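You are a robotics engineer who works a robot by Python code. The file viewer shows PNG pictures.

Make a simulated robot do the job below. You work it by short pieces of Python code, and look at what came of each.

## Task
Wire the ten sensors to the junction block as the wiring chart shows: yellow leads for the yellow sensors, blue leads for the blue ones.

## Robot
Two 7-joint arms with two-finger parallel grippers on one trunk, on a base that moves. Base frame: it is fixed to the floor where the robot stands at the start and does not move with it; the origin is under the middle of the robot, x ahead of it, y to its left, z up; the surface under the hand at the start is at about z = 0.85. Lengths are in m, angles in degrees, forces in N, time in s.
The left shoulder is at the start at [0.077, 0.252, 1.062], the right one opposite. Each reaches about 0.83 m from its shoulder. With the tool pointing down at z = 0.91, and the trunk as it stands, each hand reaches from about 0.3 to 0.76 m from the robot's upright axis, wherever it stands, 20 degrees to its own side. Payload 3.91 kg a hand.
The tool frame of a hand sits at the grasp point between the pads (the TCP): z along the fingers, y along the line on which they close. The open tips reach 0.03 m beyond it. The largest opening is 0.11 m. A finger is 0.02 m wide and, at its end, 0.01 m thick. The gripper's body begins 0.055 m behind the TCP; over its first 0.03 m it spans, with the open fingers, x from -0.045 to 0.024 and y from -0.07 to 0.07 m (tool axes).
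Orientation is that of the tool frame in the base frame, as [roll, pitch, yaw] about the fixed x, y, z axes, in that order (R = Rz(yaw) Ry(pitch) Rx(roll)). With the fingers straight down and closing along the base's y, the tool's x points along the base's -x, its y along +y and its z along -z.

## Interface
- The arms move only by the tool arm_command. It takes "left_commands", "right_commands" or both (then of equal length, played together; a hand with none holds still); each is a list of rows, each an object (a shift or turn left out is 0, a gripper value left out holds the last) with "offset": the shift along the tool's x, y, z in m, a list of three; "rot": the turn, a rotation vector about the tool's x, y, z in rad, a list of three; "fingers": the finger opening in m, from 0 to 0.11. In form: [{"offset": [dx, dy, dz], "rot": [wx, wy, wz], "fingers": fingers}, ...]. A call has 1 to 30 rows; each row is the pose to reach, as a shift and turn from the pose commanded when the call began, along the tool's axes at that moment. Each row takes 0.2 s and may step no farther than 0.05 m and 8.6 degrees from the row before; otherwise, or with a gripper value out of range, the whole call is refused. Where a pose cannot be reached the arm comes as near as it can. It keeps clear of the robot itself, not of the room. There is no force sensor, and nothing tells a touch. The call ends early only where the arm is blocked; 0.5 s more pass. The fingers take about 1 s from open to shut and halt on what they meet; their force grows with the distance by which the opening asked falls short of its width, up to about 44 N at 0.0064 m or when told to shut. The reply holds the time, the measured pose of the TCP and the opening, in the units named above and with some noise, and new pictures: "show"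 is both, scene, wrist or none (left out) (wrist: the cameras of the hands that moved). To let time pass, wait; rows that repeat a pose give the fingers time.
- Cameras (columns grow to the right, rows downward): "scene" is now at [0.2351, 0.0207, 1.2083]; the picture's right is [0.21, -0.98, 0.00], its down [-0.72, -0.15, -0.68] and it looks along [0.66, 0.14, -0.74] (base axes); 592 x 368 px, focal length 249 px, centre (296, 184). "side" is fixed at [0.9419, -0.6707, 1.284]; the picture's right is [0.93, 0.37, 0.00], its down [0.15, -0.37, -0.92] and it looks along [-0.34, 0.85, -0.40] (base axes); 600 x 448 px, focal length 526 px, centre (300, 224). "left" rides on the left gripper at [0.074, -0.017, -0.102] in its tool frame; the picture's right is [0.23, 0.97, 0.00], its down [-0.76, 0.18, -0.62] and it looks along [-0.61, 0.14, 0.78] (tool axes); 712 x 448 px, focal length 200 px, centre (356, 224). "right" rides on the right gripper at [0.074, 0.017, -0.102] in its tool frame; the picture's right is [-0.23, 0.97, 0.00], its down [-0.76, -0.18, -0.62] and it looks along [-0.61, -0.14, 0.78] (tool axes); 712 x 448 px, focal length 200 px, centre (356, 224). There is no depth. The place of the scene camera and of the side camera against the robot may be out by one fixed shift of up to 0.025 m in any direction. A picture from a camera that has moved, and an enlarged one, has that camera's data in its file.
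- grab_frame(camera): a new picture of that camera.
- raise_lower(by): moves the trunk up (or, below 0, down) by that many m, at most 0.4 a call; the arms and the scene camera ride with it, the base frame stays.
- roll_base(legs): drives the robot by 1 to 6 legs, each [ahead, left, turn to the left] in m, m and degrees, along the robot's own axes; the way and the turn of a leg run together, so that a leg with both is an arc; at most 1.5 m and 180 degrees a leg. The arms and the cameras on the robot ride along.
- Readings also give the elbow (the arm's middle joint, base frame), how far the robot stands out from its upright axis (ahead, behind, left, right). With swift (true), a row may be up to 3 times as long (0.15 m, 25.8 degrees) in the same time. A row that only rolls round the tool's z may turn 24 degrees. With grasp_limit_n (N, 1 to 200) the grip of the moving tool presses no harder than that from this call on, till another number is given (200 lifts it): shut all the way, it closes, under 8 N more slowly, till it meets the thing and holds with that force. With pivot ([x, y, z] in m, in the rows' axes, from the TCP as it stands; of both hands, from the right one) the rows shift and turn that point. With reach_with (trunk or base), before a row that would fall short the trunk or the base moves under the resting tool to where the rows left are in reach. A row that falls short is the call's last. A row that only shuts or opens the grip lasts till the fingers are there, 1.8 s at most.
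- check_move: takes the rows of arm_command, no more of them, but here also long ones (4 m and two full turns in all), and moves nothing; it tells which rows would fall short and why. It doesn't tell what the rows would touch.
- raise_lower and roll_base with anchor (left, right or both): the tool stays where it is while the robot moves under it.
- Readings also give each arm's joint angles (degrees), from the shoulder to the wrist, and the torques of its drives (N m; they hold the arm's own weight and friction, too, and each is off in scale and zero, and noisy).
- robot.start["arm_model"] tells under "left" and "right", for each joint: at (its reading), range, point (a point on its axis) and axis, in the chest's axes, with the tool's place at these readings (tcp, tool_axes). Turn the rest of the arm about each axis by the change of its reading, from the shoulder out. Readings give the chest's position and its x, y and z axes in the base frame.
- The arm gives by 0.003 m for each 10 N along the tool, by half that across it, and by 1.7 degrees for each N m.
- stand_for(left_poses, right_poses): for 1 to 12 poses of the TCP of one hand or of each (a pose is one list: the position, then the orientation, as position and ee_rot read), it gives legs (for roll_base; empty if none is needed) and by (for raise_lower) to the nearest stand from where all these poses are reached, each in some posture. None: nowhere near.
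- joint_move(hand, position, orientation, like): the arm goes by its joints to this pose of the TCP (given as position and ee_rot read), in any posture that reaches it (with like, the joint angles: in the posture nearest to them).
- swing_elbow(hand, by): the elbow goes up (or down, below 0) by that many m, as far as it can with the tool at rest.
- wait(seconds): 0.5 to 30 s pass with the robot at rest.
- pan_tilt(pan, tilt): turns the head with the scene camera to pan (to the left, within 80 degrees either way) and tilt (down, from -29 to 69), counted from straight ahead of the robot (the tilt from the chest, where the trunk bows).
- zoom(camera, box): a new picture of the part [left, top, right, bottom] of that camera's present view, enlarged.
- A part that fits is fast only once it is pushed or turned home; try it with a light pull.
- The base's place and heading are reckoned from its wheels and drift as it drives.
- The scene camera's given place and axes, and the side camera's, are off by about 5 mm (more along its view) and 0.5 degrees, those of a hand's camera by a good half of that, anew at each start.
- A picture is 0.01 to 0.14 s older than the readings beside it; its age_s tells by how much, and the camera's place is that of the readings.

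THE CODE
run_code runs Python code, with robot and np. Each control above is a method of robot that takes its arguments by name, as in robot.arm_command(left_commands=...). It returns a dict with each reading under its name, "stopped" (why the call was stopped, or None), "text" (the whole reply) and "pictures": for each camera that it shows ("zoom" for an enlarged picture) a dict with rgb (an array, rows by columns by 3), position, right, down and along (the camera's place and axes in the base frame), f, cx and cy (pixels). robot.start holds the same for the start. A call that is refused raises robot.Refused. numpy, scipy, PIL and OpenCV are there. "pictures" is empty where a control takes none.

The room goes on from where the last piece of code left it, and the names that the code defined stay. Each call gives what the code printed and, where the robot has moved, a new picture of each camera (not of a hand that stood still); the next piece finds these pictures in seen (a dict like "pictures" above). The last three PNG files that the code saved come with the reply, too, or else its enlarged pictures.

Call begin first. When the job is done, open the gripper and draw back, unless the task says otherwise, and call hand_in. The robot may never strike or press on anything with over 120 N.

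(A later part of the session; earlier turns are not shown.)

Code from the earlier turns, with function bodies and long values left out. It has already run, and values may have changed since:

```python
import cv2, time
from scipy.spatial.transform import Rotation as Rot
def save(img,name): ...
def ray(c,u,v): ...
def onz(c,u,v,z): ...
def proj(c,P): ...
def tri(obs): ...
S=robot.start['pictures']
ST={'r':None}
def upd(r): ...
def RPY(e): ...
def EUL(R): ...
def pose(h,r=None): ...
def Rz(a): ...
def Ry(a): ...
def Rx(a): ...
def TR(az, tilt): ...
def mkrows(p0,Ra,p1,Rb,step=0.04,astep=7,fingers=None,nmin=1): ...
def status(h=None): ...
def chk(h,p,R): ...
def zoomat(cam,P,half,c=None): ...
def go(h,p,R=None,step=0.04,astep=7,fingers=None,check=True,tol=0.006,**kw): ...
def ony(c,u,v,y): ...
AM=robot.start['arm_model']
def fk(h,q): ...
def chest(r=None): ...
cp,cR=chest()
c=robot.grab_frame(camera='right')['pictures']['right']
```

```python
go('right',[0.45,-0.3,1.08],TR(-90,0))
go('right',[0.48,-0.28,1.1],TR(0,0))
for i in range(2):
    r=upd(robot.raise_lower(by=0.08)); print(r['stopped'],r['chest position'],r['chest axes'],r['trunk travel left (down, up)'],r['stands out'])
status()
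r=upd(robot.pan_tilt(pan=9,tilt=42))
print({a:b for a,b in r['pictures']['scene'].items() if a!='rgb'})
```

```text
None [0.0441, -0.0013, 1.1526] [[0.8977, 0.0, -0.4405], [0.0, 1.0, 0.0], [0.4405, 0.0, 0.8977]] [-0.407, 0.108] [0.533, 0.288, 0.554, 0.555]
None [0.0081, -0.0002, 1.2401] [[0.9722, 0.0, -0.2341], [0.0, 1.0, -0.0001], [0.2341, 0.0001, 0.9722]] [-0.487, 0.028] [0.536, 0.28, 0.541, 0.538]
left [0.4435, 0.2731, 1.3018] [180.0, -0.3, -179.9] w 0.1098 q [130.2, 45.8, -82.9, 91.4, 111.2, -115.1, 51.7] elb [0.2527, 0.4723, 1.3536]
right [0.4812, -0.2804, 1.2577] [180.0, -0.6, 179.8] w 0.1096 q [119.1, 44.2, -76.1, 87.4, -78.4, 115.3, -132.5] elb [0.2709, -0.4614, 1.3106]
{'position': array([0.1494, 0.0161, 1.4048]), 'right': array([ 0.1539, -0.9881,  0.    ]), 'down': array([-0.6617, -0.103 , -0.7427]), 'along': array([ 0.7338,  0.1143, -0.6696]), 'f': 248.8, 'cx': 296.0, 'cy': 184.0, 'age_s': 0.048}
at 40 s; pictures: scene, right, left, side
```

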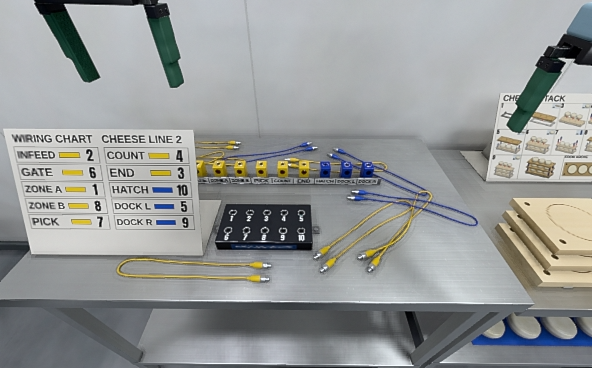

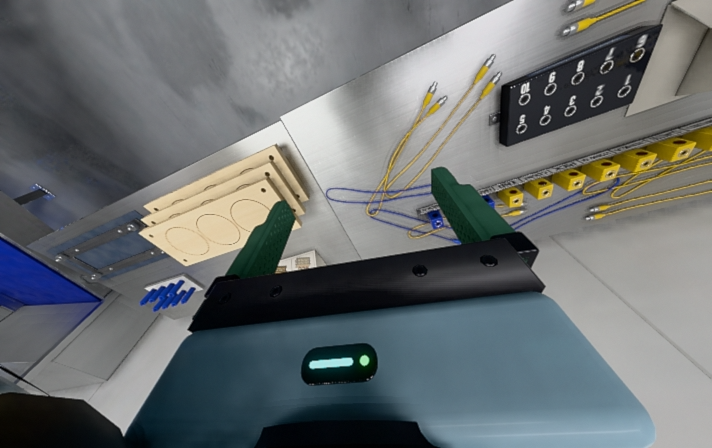

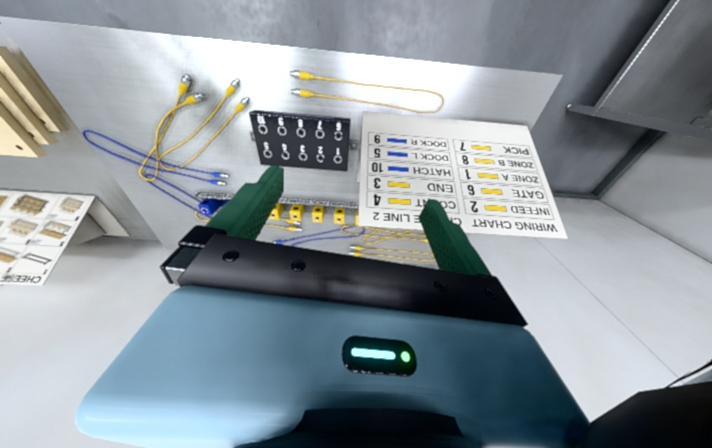

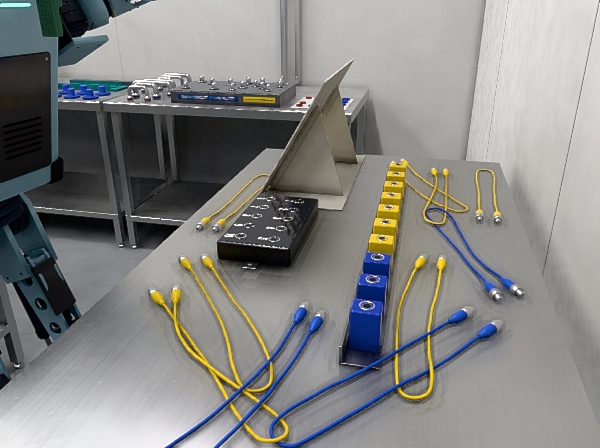

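```python
A1=dict(seen)
TH=8.6
def T(P): return np.asarray(P)@Rz(TH)      # base->table
def B(P): return np.asarray(P)@Rz(TH).T    # table->base
X,e=tri([(A1['left'],359,229),(A1['scene'],193,129)]);print('topR',T(X),e)
X,e=tri([(A1['left'],359,229),(A1['side'],354,58)]);print('topR',T(X),e)
X,e=tri([(A1['left'],567,238),(A1['scene'],4,129)]);print('topL',T(X),e)
X,e=tri([(A1['left'],567,238),(S['left'],663,317)]);print('topL',T(X),e)
for y in (-0.1,0,0.1): print('belly',ony(A1['side'],55,180,y),ony(A1['side'],50,183,y),'thigh',ony(A1['side'],78,305,y))
for y in (-0.1,0,0.1): print('low belly',ony(S['side'],58,232,y),'chest',ony(S['side'],75,180,y))
z=robot.zoom(camera='scene',box=[0,120,210,260])['pictures']['zoom']
z=robot.zoom(camera='scene',box=[290,130,500,280])['pictures']['zoom']
```

```text
topR [0.6311 0.2212 1.1302] [0.0015, 0.0015]
topR [0.667  0.2295 1.148 ] [0.0405, 0.0405]
topL [0.6107 0.599  1.141 ] [0.005, 0.005]
topL [0.6332 0.6329 1.1136] [0.0, 0.0]
belly [ 0.3158 -0.1     1.0257] [ 0.3043 -0.1     1.0195] thigh [ 0.3125 -0.1     0.8025]
belly [0.206  0.     0.9805] [0.1926 0.     0.9731] thigh [0.2022 0.     0.7182]
belly [0.0963 0.1    0.9352] [0.0809 0.1    0.9268] thigh [0.0919 0.1    0.6338]
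low belly [ 0.3005 -0.1     0.9363] chest [ 0.3556 -0.1     1.0307]
low belly [0.1881 0.     0.8754] chest [0.2528 0.     0.9863]
low belly [0.0757 0.1    0.8144] chest [0.1501 0.1    0.9419]
at 40 s; pictures: 059_zoom.png, 060_zoom.png
```

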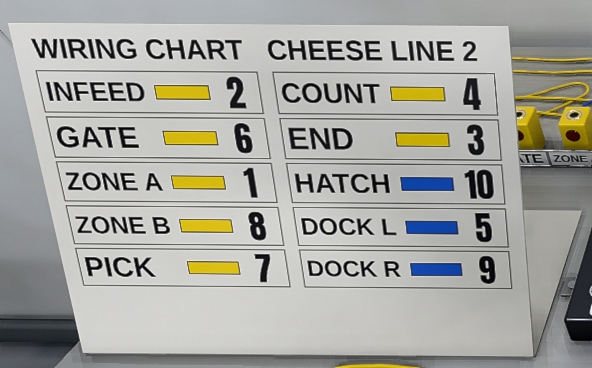

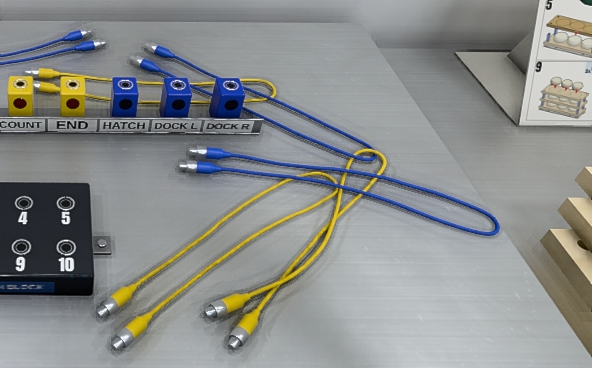

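```python
r=upd(robot.roll_base(legs=[[0,0,8.4],[0.16,0,0]]))
print(r['stopped'],r['robot x, y, heading'],r['chest position']); status()
r=upd(robot.pan_tilt(pan=0,tilt=50))
```

```text
None [0.1515, 0.0222, 8.4] [0.1591, 0.0215, 1.2403]
left [0.5501, 0.3567, 1.3043] [-180.0, 0.2, -171.4] w 0.1098 q [130.4, 45.8, -82.8, 91.4, 111.1, -115.1, 51.7] elb [0.3311, 0.5216, 1.3526]
right [0.6689, -0.1853, 1.2593] [179.9, -0.2, -171.8] w 0.1096 q [119.3, 44.2, -76.0, 87.4, -78.4, 115.3, -132.5] elb [0.488, -0.3973, 1.3105]
at 43 s; pictures: scene, right, left, side
```

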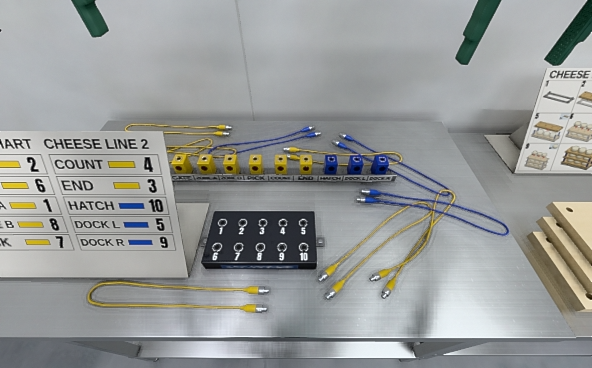

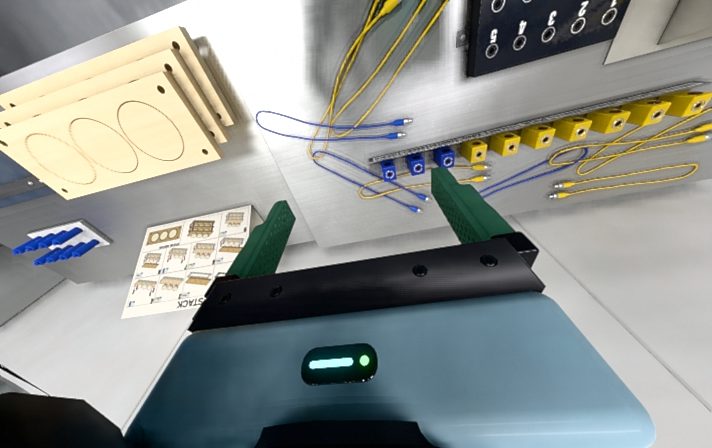

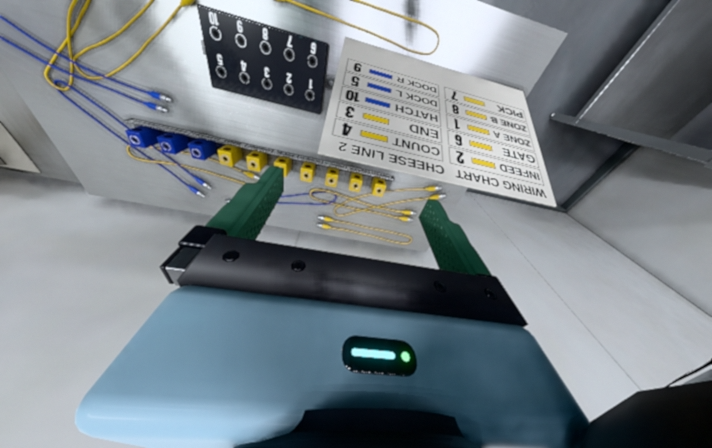

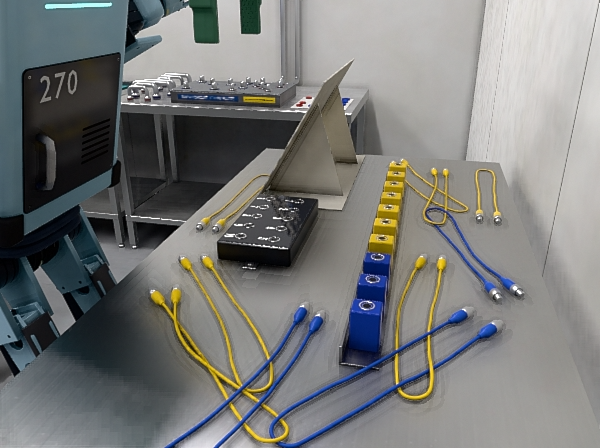

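```python
WF={'R':Rz(-8.6),'t':np.zeros(3)}   # base->table
def W(P): return np.asarray(P,float)@WF['R'].T+WF['t']
def Bq(P): return (np.asarray(P,float)-WF['t'])@WF['R']
def pose(h,r=None):
    r=r or ST['r']; return W(r[h+'_position']),WF['R']@RPY(r[h+'_ee_rot'])
def chest(r=None):
    r=r or ST['r']; return W(r['chest position']),WF['R']@np.array(r['chest axes']).T
def status(h=None):
    r=ST['r']
    for k in ([h] if h else ['left','right']):
        p,R=pose(k); print(k,p,'z',R[:,2],'w',r[k+'_grip_width'],'q',r[k+'_joint angles'],'elb',W(r[k+'_elbow']))
CAL={k:np.zeros(6) for k in ['left','right','scene','side']}  # in camera axes: shift(3), rotvec(3)
def camW(c,cam,cal=None):
    cal=CAL[cam] if cal is None else cal
    M=np.stack([c['right'],c['down'],c['along']],1); M=Rot.from_matrix(M).as_matrix()
    p=np.array(c['position'])+M@cal[:3]; M=M@Rot.from_rotvec(cal[3:]).as_matrix()
    M=WF['R']@M
    return dict(position=W(p),right=M[:,0],down=M[:,1],along=M[:,2],f=c['f'],cx=c['cx'],cy=c['cy'],rgb=c['rgb'],raw=c,cam=cam)
def grab(cam): return camW(robot.grab_frame(camera=cam)['pictures'][cam],cam)
def zbox(cam,box): return camW(robot.zoom(camera=cam,box=[int(round(b)) for b in box])['pictures']['zoom'],cam)
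def zoomat(cam,P,half,c=None):
    c=c or grab(cam)
    u,v=proj(c,P); H,Wd=c['rgb'].shape[:2]
    hw=half; hh=half*H/Wd
    u=min(max(u,hw),Wd-hw); v=min(max(v,hh),H-hh)
    return zbox(cam,[u-hw,v-hh,u+hw,v+hh])
def tiles(cam,n=3,box=None,c=None):
    c=c or grab(cam); H,Wd=c['rgb'].shape[:2]
    box=box or [0,0,Wd,H]; w=Wd/n;hh=H/n; out=[]
    nx=int(np.ceil((box[2]-box[0])/w-1e-6));ny=int(np.ceil((box[3]-box[1])/hh-1e-6))
    for j in range(ny):
        for i in range(nx):
            l=min(max(box[0]+i*w-2,0),Wd-w-4);t=min(max(box[1]+j*hh-2,0),H-hh-3)
            out.append(zbox(cam,[l,t,l+w+4,t+hh+3]))
    return out
def ortho(cs,xr,yr,z,res=0.001,grid=0.05,label=True):
    xs=np.arange(xr[1],xr[0],-res);ys=np.arange(yr[1],yr[0],-res)
    P=np.stack([np.repeat(xs[:,None],len(ys),1),np.repeat(ys[None],len(xs),0),np.full((len(xs),len(ys)),z)],-1)
    out=np.zeros(P.shape,np.uint8)
    for c in cs:
        uv=proj(c,P).astype(np.float32);H,Wd=c['rgb'].shape[:2]
        m=(uv[...,0]>=0.5)&(uv[...,0]<Wd-.5)&(uv[...,1]>=0.5)&(uv[...,1]<H-.5)&((P-c['position'])@c['along']>0)
        im=cv2.remap(c['rgb'],uv[...,0]-.5,uv[...,1]-.5,cv2.INTER_LINEAR); out[m]=im[m]
    if grid:
        for x in np.arange(np.ceil(xr[0]/grid)*grid,xr[1],grid):
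            i=int(round((xr[1]-x)/res)); cv2.putText(out,'%.2f'%x,(2,i+4),0,0.4,(255,0,0),1)
            for y in np.arange(np.ceil(yr[0]/grid)*grid,yr[1],grid):
                j=int(round((yr[1]-y)/res)); cv2.drawMarker(out,(j,i),(255,0,0),cv2.MARKER_CROSS,5,1)
        for y in np.arange(np.ceil(yr[0]/grid)*grid,yr[1],grid):
            j=int(round((yr[1]-y)/res)); cv2.putText(out,'%.2f'%y,(j-15,12),0,0.4,(255,0,0),1)
    return out
ZT=0.848
go('left',[0.74,0.30,1.27],TR(0,0)); upd(robot.wait(seconds=.5)); status()
t0=time.time()
cl=tiles('left',3,[0,0,712,298]); print(time.time()-t0)
cr=tiles('right',3,[0,0,712,298])
save(ortho(cl,(0.6,1.08),(-0.3,0.75),ZT+.004),'a.png')
save(ortho(cr,(0.38,1.08),(-0.62,0.3),ZT+.004),'b.png')
```

```text
left [0.74   0.3003 1.2705] z [ 0.0017 -0.     -1.    ] w 0.1098 q [127.7, 28.9, -98.2, 50.6, 104.5, -106.8, 22.4] elb [0.4583 0.3819 1.3598]
right [ 0.6354 -0.2843  1.2585] z [-0.0035  0.0018 -1.    ] w 0.1096 q [118.6, 44.2, -76.5, 87.2, -78.6, 114.8, -132.8] elb [ 0.4257 -0.4643  1.3148]
5.04441237449646
at 46 s; pictures: scene, left, side, a.png, b.png
```

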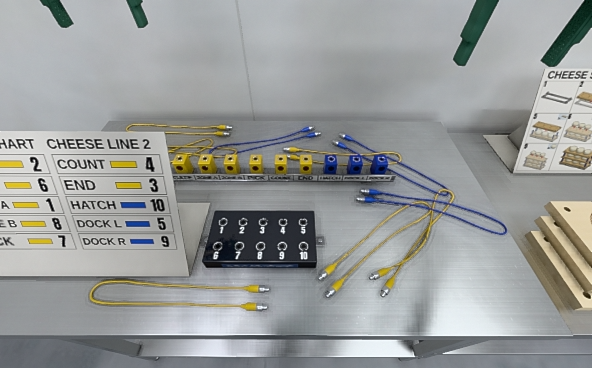

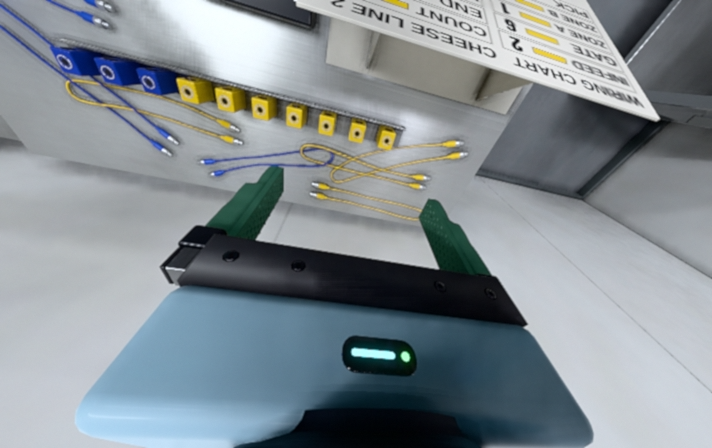

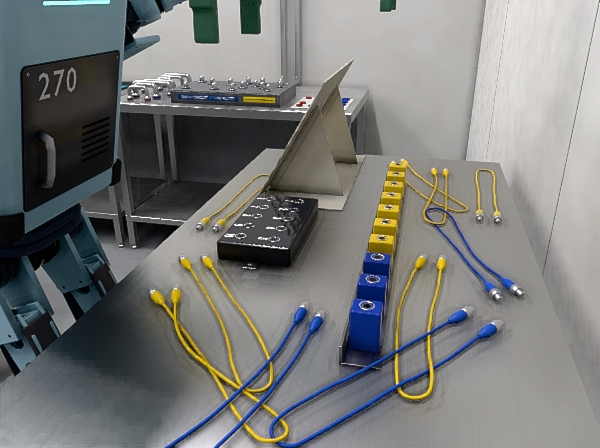

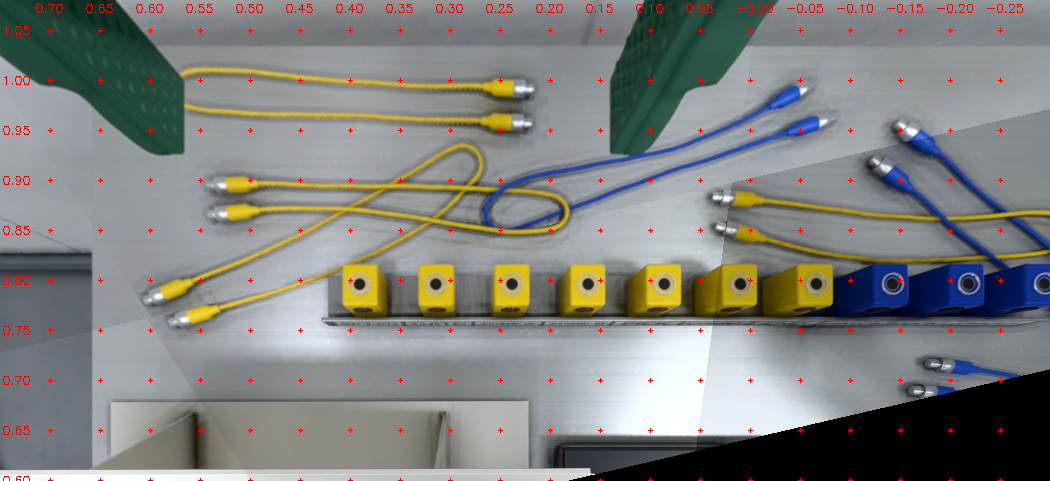

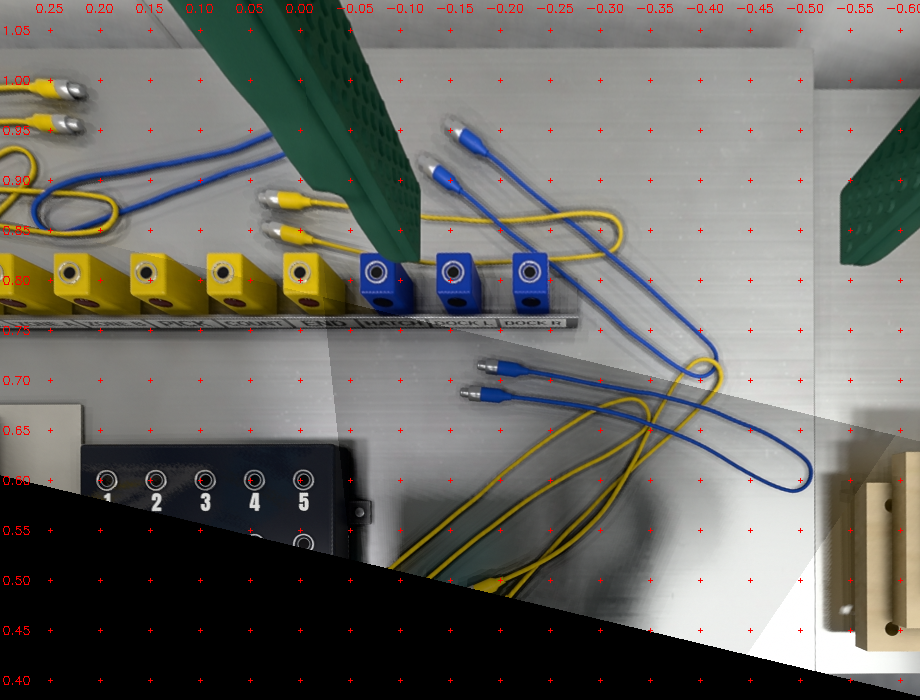

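```python
def fkW(h,q,ch=None):
    cp,cR=ch or chest(); p,R,ax,pt=fk(h,q); return cp+cR@p,cR@R,cp+pt@cR.T
for q in ([20,15,0,30,0,0,0],[10,20,0,60,0,0,0],[0,20,-20,90,0,0,0],[0,25,0,40,90,0,0]):
    p,R,pt=fkW('left',q); print(q,p,R[:,2],'elbow',pt[3],'wrist',pt[5])
def ik(h,p,R,q0,ch=None,iters=60,margin=3):
    cp,cR=ch or chest(); pc=cR.T@(np.array(p)-cp); Rc=cR.T@R
    lo,hi=np.array(AM[h]['range']).T; lo=lo+margin;hi=hi-margin
    q=np.clip(np.array(q0,float),lo,hi)
    for it in range(iters):
        pp,RR,ax,pt=fk(h,q)
        e=np.r_[pc-pp,0.2*Rot.from_matrix(Rc@RR.T).as_rotvec()]
        if np.linalg.norm(e)<2e-4: return q,0.
        J=np.vstack([np.cross(ax,pp-pt).T,0.2*ax.T])
        free=np.ones(7,bool)
        for k in range(3):
            Jf=J*free; dq=np.degrees(Jf.T@np.linalg.solve(Jf@Jf.T+1e-4*np.eye(6),e))
            bad=((q<=lo+1e-6)&(dq<0))|((q>=hi-1e-6)&(dq>0))
            if not (bad&free).any(): break
            free&=~bad
        m=np.abs(dq).max()
        if m>20: dq*=20/m
        q=np.clip(q+dq,lo,hi)
    return q,np.linalg.norm(e)
z=zbox('right',[300,110,460,210])
z=zbox('left',[280,125,400,200])
```

```text
[20, 15, 0, 30, 0, 0, 0] [0.5269 0.4506 0.5244] [ 0.6023  0.2222 -0.7667] elbow [0.2514 0.3362 0.9231] wrist [0.4124 0.4084 0.67  ]
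[10, 20, 0, 60, 0, 0, 0] [0.599  0.4567 0.6468] [ 0.843   0.1683 -0.5108] elbow [0.1961 0.3641 0.9243] wrist [0.4389 0.4247 0.7438]
[0, 20, -20, 90, 0, 0, 0] [0.5748 0.2037 0.7363] [ 0.8896 -0.3243 -0.3214] elbow [0.1388 0.3546 0.9235] wrist [0.4058 0.2653 0.7973]
[0, 25, 0, 40, 90, 0, 0] [0.3536 0.5596 0.5183] [ 0.4747  0.3223 -0.819 ] elbow [0.1439 0.3911 0.9373] wrist [0.2635 0.4983 0.6739]
at 46 s; pictures: 082_zoom.png, 083_zoom.png
```

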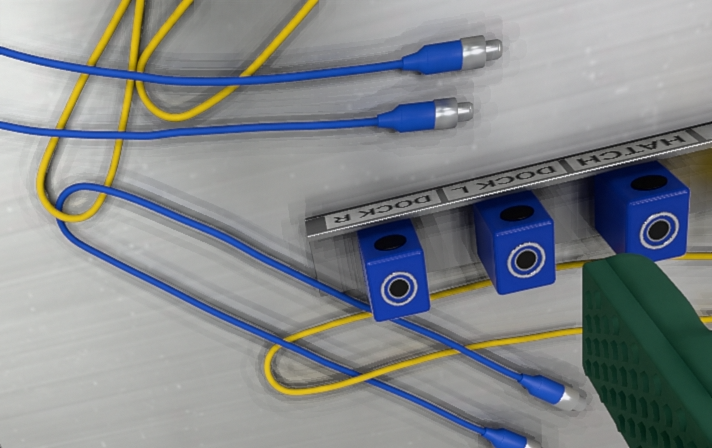

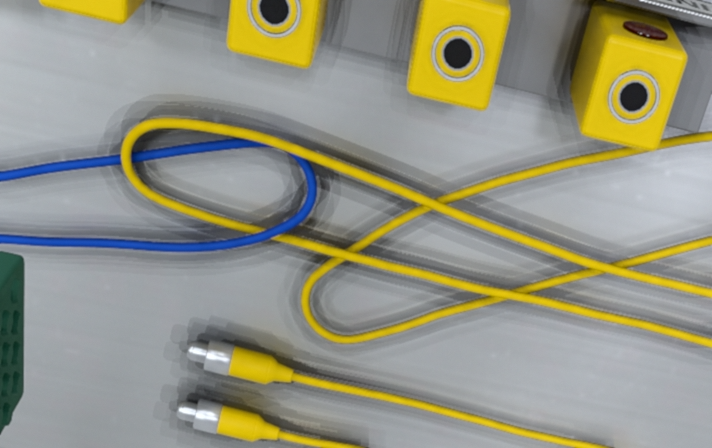

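```python
go('left',[0.6,0.42,1.28],TR(10,0))
print(chk('left',[0.42,0.62,1.25],TR(45,0))['text'])
go('left',[0.42,0.62,1.25],TR(45,0))
print(chk('left',[0.17,0.70,1.15],TR(80,0))['text'])
go('left',[0.17,0.70,1.15],TR(80,0),fingers=0.02)
status()
r=upd(robot.raise_lower(by=-0.1)); print(r['stopped'],chest(),r['stands out']); status()
```

```text
left hand would fall short: row 2, 3 (row 2: joint 1, 6 at its end (1 is at the shoulder); short by 0.046 m and 6.0 degrees; another posture of the arm reaches the last pose; with reach_with the robot looks for a place from which the rows are in reach)
Traceback (most recent call last):
  File "code16", line 3, in <module>
    go('left',[0.42,0.62,1.25],TR(45,0))
    ~~^^^^^^^^^^^^^^^^^^^^^^^^^^^^^^^^^^
  File "code8", line 8, in go
    raise RuntimeError('CHECK '+c['text'])
RuntimeError: CHECK left hand would fall short: row 2, 3 (row 2: joint 1, 6 at its end (1 is at the shoulder); short by 0.046 m and 6.0 degrees; another posture of the arm reaches the last pose; with reach_with the robot looks for a place from which the rows are in reach)
at 48 s; pictures: scene, left, side
```

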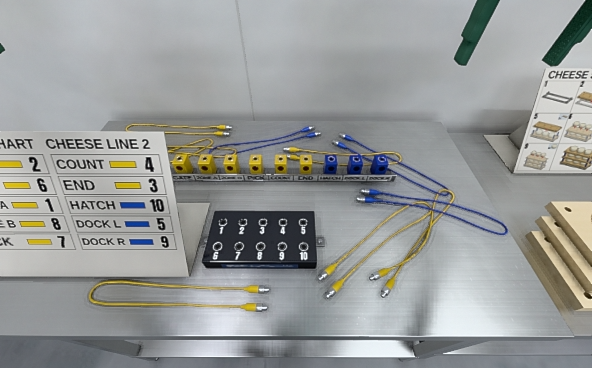

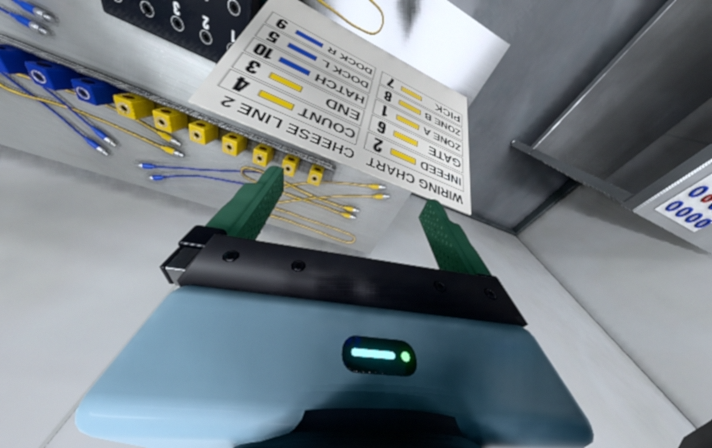

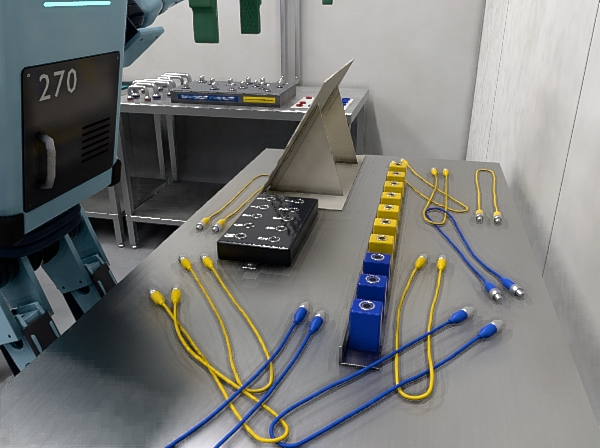

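```python
go('left',[0.44,0.62,1.22],TR(40,20),fingers=0.02)
print(chk('left',[0.2,0.72,1.0],TR(80,15))['text'])
go('left',[0.2,0.72,1.0],TR(80,15))
status()
r=upd(robot.raise_lower(by=-0.1)); print(r['stopped'],chest(),r['stands out']); status()
```

```text
every row is in reach
left [0.1994 0.7196 1.0013] z [ 0.0455  0.2531 -0.9664] w 0.02 q [119.9, 141.7, -99.8, 108.2, 66.4, -85.4, 46.9] elb [-0.0525  0.4813  1.1622]
right [ 0.6355 -0.2837  1.2592] z [-0.0035  0.0018 -1.    ] w 0.1096 q [117.2, 44.0, -75.8, 87.0, -79.3, 115.0, -132.9] elb [ 0.4257 -0.4671  1.314 ]
None (array([ 0.2035, -0.0011,  1.1394]), array([[ 0.8881,  0.0032,  0.4598],
       [-0.0028,  1.    , -0.0015],
       [-0.4598,  0.    ,  0.888 ]])) [0.533, 0.293, 0.752, 0.557]
left [0.2008 0.7193 0.9026] z [ 0.0437  0.2551 -0.9659] w 0.02 q [85.2, 141.3, -99.4, 108.2, 94.2, -44.2, 48.0] elb [0.0179 0.4826 1.2541]
right [ 0.6361 -0.2841  1.1603] z [-0.0052  0.     -1.    ] w 0.1096 q [135.5, 48.7, -76.3, 96.5, -73.4, 115.4, -126.7] elb [ 0.4478 -0.484   1.2112]
at 54 s; pictures: scene, right, left, side
```

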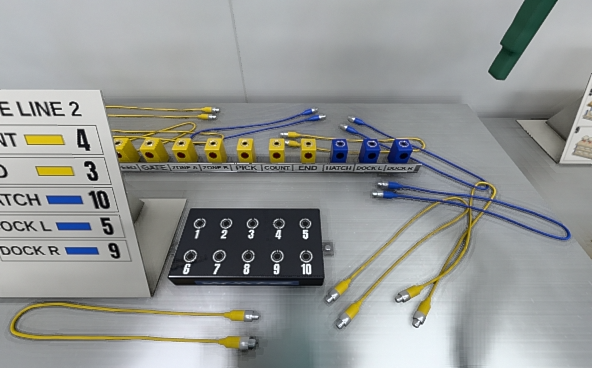

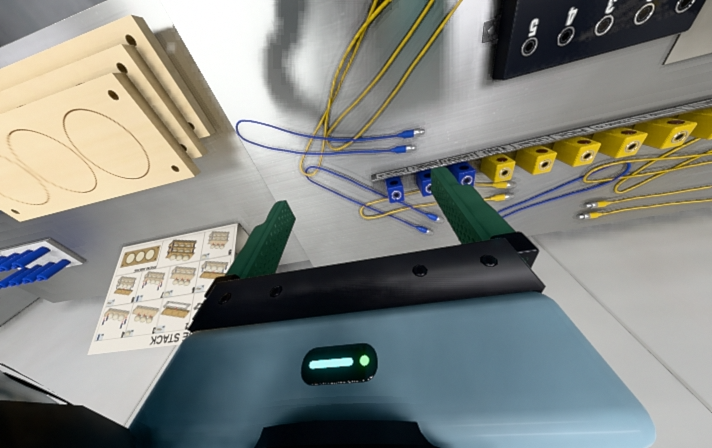

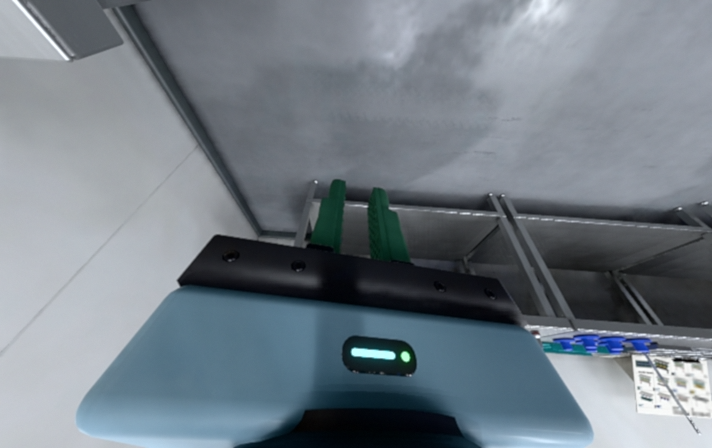

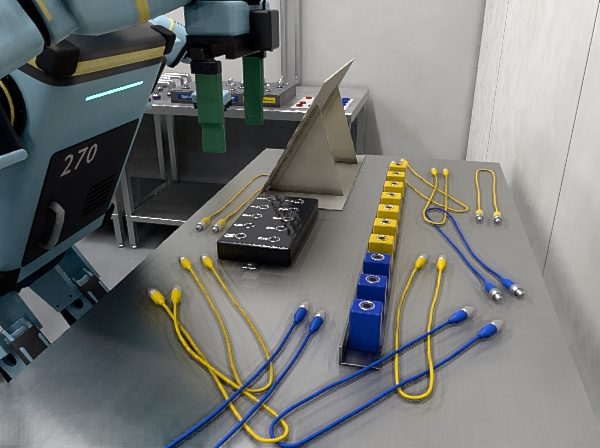

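```python
LM={}
for i in range(5):
    LM['p%d'%(i+1)]=np.array([0.6048,0.1657-0.0465*i,0.877]); LM['p%d'%(i+6)]=np.array([0.5445,0.1655-0.0465*i,0.877])
SN=['INFEED','GATE','ZONEA','ZONEB','PICK','COUNT','END','HATCH','DOCKL','DOCKR']
for i,n in enumerate(SN): LM[n]=np.array([0.785,0.375-0.0675*i,0.903])
def patch(c,P,half=0.02,res=0.0002):
    return ortho([c],(P[0]-half,P[0]+half-1e-9),(P[1]-half,P[1]+half-1e-9),P[2],res,grid=None)[:int(round(2*half/res)),:int(round(2*half/res))]
go('right',[0.66,-0.04,1.02],TR(0,0)); upd(robot.wait(seconds=.5)); status('right')
c=grab('right')
ims=[]
for n in ['p3','p5','p10','END','HATCH']:
    z=zoomat('right',LM[n],60,c); ims.append(patch(z,LM[n]))
save(np.hstack(ims),'a.png')
```

```text
right [ 0.6585 -0.0403  1.0206] z [ 0.0017  0.0052 -1.    ] w 0.1096 q [129.4, 17.4, -94.0, 90.8, -78.0, 89.3, -107.3] elb [ 0.5358 -0.3248  1.206 ]
at 57 s; pictures: scene, right, side, a.png
```

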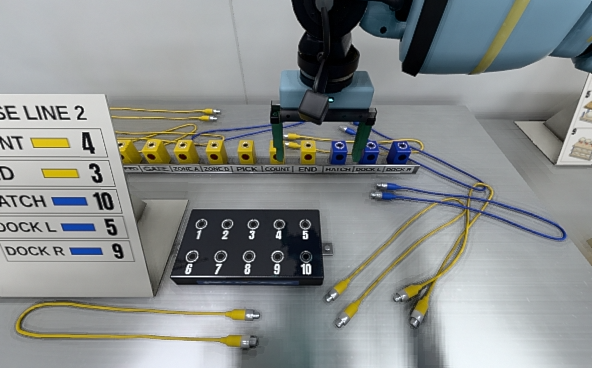

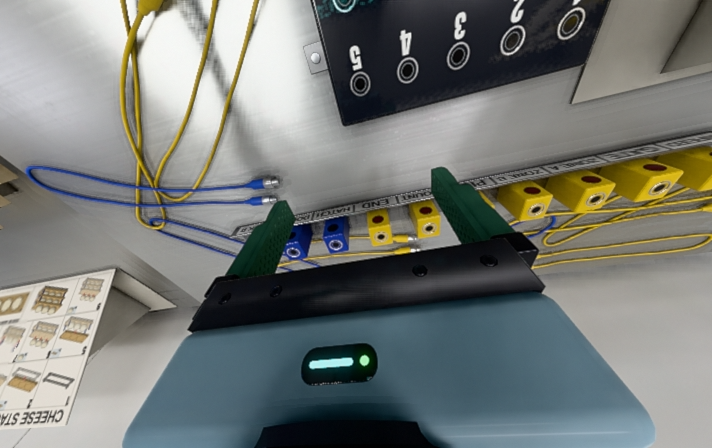

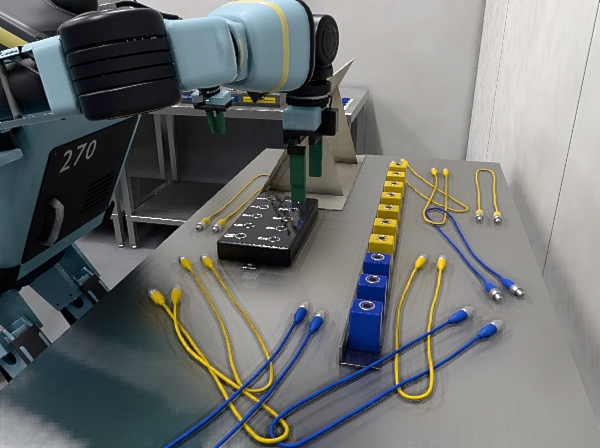

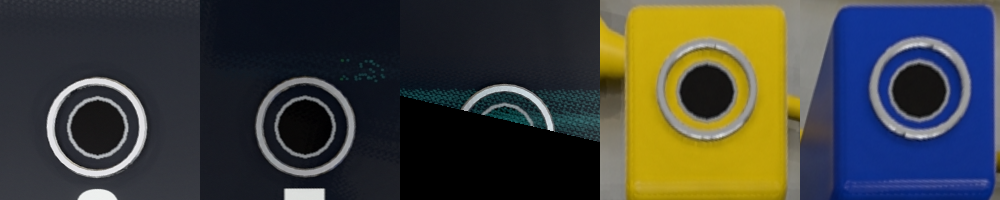

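```python
from scipy import ndimage as ndi
from scipy.optimize import least_squares
RES=0.0002
def _tmpl():
    g=(np.arange(121)-60)*RES; r=np.hypot(g[:,None],g[None])
    t=np.exp(-((r-0.0093)/0.0009)**2)+0.7*np.exp(-((r-0.0058)/0.0005)**2)
    return t.astype(np.float32)
TM=_tmpl()
def ring(c,P,search=0.012,dbg=False):
    half=0.012+search
    im=patch(c,P,half,RES); g=im.min(2).astype(np.float32)
    m=cv2.matchTemplate(g,TM,cv2.TM_CCOEFF_NORMED); i,j=np.unravel_index(np.argmax(m),m.shape); sc=float(m[i,j])
    ci,cj=i+60.,j+60.
    gs=cv2.GaussianBlur(g,(0,0),0.8)
    th=np.linspace(0,2*np.pi,72,endpoint=False)
    for it in range(2):
        rr=np.arange(0.0046,0.0073,0.00004)/RES
        I=ndi.map_coordinates(gs,[ci+np.outer(np.cos(th),rr),cj+np.outer(np.sin(th),rr)],order=1)
        w=np.clip(I-(I.max(1,keepdims=True)*0.6+0.4*I.min(1,keepdims=True)),0,None)+1e-9
        rad=(w*rr).sum(1)/w.sum(1)
        A=np.c_[np.cos(th),np.sin(th),np.ones(72)]
        s=least_squares(lambda x:A@x-rad,[0,0,29],loss='cauchy',f_scale=0.4)
        ci+=s.x[0];cj+=s.x[1]
    Q=np.array([P[0]+half-ci*RES,P[1]+half-cj*RES,P[2]])
    out=dict(Q=Q,uv=proj(c,Q),score=sc,rad=s.x[2]*RES,res=float(np.median(np.abs(s.fun)))*RES)
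    if dbg:
        im=im.copy(); cv2.circle(im,(int(round(cj*16)),int(round(ci*16))),int(s.x[2]*16),(255,0,0),1,cv2.LINE_AA,4); out['im']=im
    return out
OBS=[]
def observe(cam,names,tag,half=90,search=0.012,keep=True,minscore=0.55):
    c=grab(cam); H,Wd=c['rgb'].shape[:2]; zs=[]; res={}
    for n in names:
        if (LM[n]-c['position'])@c['along']<0.03: continue
        u,v=proj(c,LM[n])
        if not(12<u<Wd-12 and 12<v<H-12): continue
        z=None
        for zz in zs:
            uv=proj(zz,LM[n]+np.array([[.017,.017,0],[-.017,.017,0],[.017,-.017,0],[-.017,-.017,0]]))
            if (uv>0).all() and (uv[:,0]<Wd).all() and (uv[:,1]<H).all(): z=zz
        if z is None:
            z=zoomat(cam,LM[n],half,c); zs.append(z)
        o=ring(z,LM[n],search)
        if o['score']>minscore and o['res']<0.00015:
            raw={k:v for k,v in z['raw'].items() if k!='rgb'}; raw['rgb']=None
            if keep: OBS.append(dict(cam=cam,raw=raw,n=n,uv=o['uv'],tag=tag))
            res[n]=o
    return res
def show(res):
    print(' '.join('%s(%.1f,%.1f|%.2f)'%(n,*(1000*(o['Q']-LM[n]))[:2],o['score']) for n,o in res.items()))
ALL=list(LM)
t0=time.time()
show(observe('right',ALL,'v0')); print(time.time()-t0)
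for k,(p,az,ti) in enumerate([([0.62,0.02,1.0],0,0),([0.66,0.06,1.0],40,0),([0.78,0.05,1.02],10,0),([0.8,-0.12,1.01],0,10),([0.70,-0.05,1.0],-60,0)]):
    go('right',p,TR(az,ti)); upd(robot.wait(seconds=.7))
    show(observe('right',ALL,'v%d'%(k+1)))
status('right')
```

```text
p1(-5.5,2.0|0.89) p2(-5.5,1.3|0.92) p3(-5.4,0.5|0.95) p4(-5.4,-0.2|0.95) p5(-5.3,-0.9|0.95) GATE(0.9,10.1|0.84) ZONEA(1.1,7.9|0.88) ZONEB(1.3,5.8|0.90) COUNT(1.7,1.2|0.93) END(1.8,-1.3|0.92) HATCH(1.9,-3.7|0.93) DOCKL(2.1,-6.3|0.91)
7.474671840667725
p1(-5.6,1.6|0.93) p6(-7.2,1.9|0.57) p2(-5.5,0.7|0.94) p7(-7.0,0.9|0.89) p3(-5.5,-0.2|0.92) p8(-7.0,-0.0|0.92) p4(-5.4,-1.1|0.94) p9(-6.9,-1.0|0.94) p5(-5.3,-1.9|0.92) p10(-6.8,-1.9|0.91) GATE(1.7,10.5|0.84) ZONEA(1.8,7.9|0.86)
p1(-6.2,3.3|0.92) p6(-7.3,3.4|0.86) p2(-6.1,2.7|0.93) p3(-6.0,2.0|0.94) p4(-5.9,1.3|0.94) p5(-5.8,0.6|0.93) PICK(0.9,5.2|0.92) COUNT(1.2,2.8|0.94) END(1.4,0.3|0.93) HATCH(1.7,-2.3|0.89) DOCKL(2.0,-5.1|0.87) DOCKR(2.3,-7.9|0.65)
Traceback (most recent call last):
  File "code19", line 54, in <module>
    go('right',p,TR(az,ti)); upd(robot.wait(seconds=.7))
    ~~^^^^^^^^^^^^^^^^^^^^^
  File "code8", line 8, in go
    raise RuntimeError('CHECK '+c['text'])
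RuntimeError: CHECK right hand would fall short: row 2 (row 2: the arm would meet the robot's body; short by 0.012 m and 3.0 degrees; no clear posture reaches the last pose from here; it does with the base 0.1 m ahead and 0.0 to the left; it does with the tool turned by [5.0, -14.0, 0.0] degrees about the base axes; with reach_with the robot looks for a place from which the rows are in reach)
at 61 s; pictures: scene, right, side, 144_zoom.png, 145_zoom.png, 146_zoom.png
```

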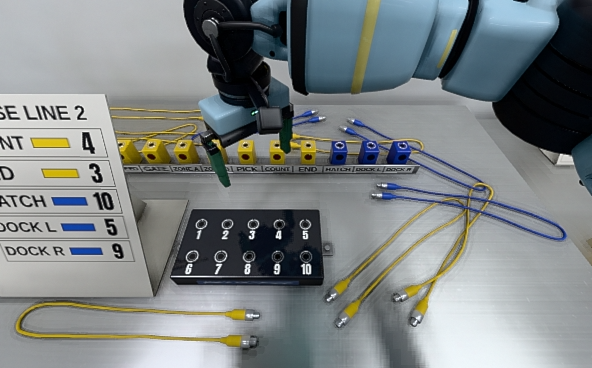

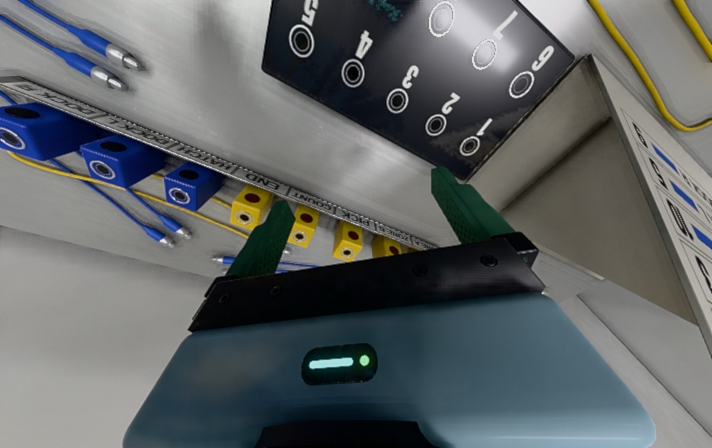

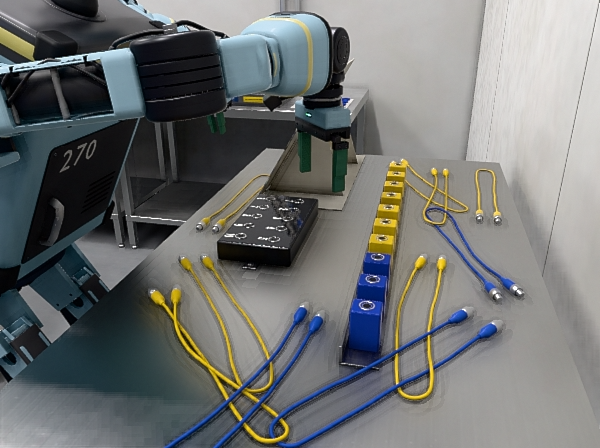

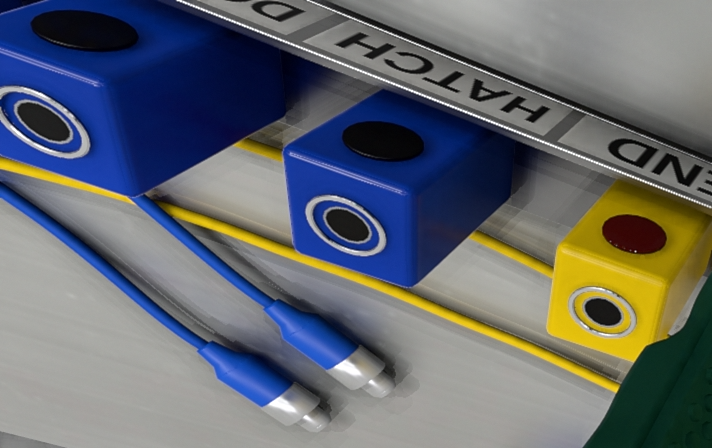

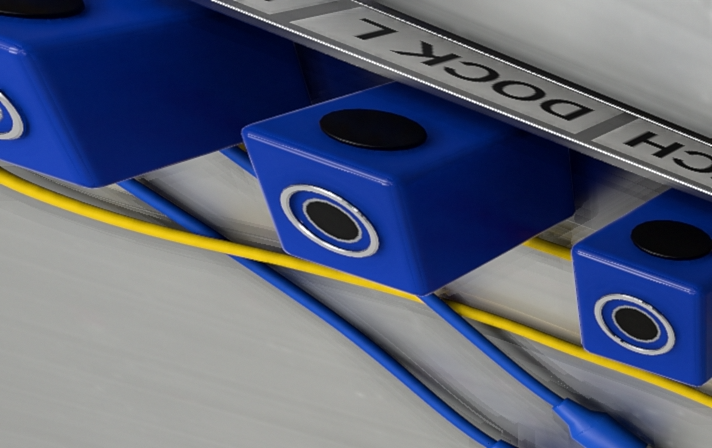

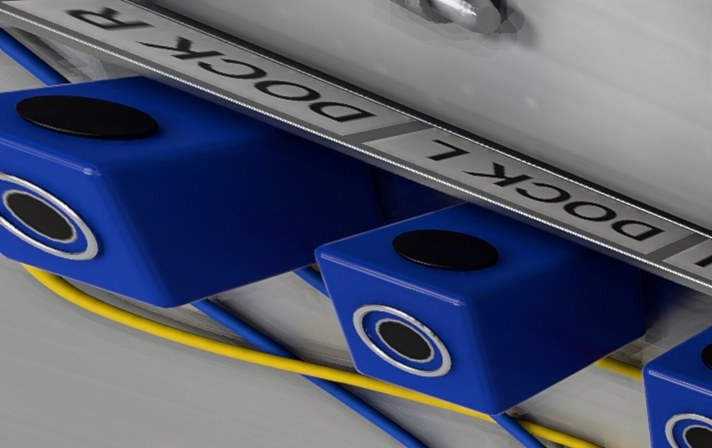

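```python
for i in range(5):
    LM['p%d'%(i+1)][:2]=[0.599,0.1677-0.047*i]; LM['p%d'%(i+6)][:2]=[0.5375,0.1677-0.047*i]
for i,n in enumerate(SN): LM[n][:2]=[0.7865,0.386-0.0698*i]
V=[([0.78,0.02,1.02],10,20),([0.8,-0.12,1.0],0,20),([0.74,0.0,0.99],30,35),([0.62,0.05,0.98],20,35),([0.66,-0.05,1.0],-60,0),([0.6,0.0,1.0],-130,0),([0.55,0.03,1.0],-190,0),([0.68,-0.06,1.0],-200,-20),([0.6,-0.08,0.99],-230,0)]
for k,(p,az,ti) in enumerate(V):
    try: go('right',p,TR(az,ti))
    except RuntimeError as e: print(k,str(e)[:200]); continue
    upd(robot.wait(seconds=.7))
    show(observe('right',ALL,'w%d'%k))
status('right')
```

```text
GATE(-0.8,6.2|0.85) ZONEA(-0.6,5.0|0.89) ZONEB(-0.3,3.8|0.92) PICK(-0.0,2.4|0.93) COUNT(0.2,1.0|0.96) END(0.4,-0.5|0.95) HATCH(0.6,-2.1|0.90) DOCKL(0.9,-3.7|0.86) DOCKR(1.2,-5.5|0.82)
PICK(-0.2,9.0|0.81) COUNT(-0.1,7.5|0.91) END(-0.1,5.8|0.92) HATCH(-0.1,4.3|0.92) DOCKL(-0.0,2.7|0.92) DOCKR(0.0,1.1|0.89)
COUNT(6.8,9.3|0.78) END(7.2,5.7|0.77) HATCH(7.8,1.8|0.71) DOCKL(8.3,-2.4|0.68)
p1(5.5,4.9|0.82) p2(5.7,3.3|0.85) p3(5.8,1.7|0.85) p4(5.9,0.0|0.84) p5(6.1,-1.7|0.83)
p4(-4.0,-5.3|0.93) p9(-4.1,-5.3|0.93) p5(-4.0,-5.4|0.85) p10(-4.0,-5.5|0.90) COUNT(-4.7,-3.0|0.95) END(-4.7,-3.1|0.71) HATCH(-4.7,-3.0|0.92)
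p6(-9.6,-5.0|0.89) p7(-9.5,-5.3|0.89) p3(-9.3,-5.5|0.61) p8(-9.4,-5.5|0.93) p4(-9.2,-5.6|0.93) p9(-9.2,-5.7|0.93) p10(-9.1,-5.8|0.92) HATCH(-9.5,-3.8|0.90) DOCKL(-9.5,-3.8|0.87) DOCKR(-9.5,-3.7|0.84)
p1(-8.6,-1.5|0.89) p6(-8.2,-1.7|0.67) p2(-8.5,-1.4|0.87) p7(-8.2,-1.6|0.84) p3(-8.5,-1.4|0.82) p8(-8.2,-1.5|0.79) p4(-8.4,-1.4|0.91) p9(-8.1,-1.5|0.87) p5(-8.4,-1.4|0.90) p10(-8.1,-1.5|0.91)
INFEED(-12.4,0.7|0.66) GATE(-12.3,1.4|0.74) ZONEA(-12.2,2.1|0.82) ZONEB(-12.1,2.7|0.88) PICK(-11.9,3.2|0.92) COUNT(-11.8,3.7|0.95) END(-11.7,4.0|0.96) HATCH(-11.6,4.3|0.94)
p2(-7.6,7.7|0.56) p3(-7.7,7.5|0.90) p4(-7.7,7.2|0.92) p9(-7.9,7.1|0.91) p5(-7.7,6.9|0.82) p10(-8.0,6.8|0.89) ZONEB(-7.0,11.7|0.72) PICK(-6.9,11.4|0.87) COUNT(-6.7,10.9|0.91) END(-6.6,10.2|0.92)
right [ 0.6004 -0.0803  0.9917] z [ 0.0022 -0.0027 -1.    ] w 0.1096 q [127.0, 27.2, -93.0, 109.4, -81.4, 88.6, 131.7] elb [ 0.5252 -0.3805  1.1841]
at 83 s; pictures: scene, right, side, 244_zoom.png, 245_zoom.png, 246_zoom.png
```

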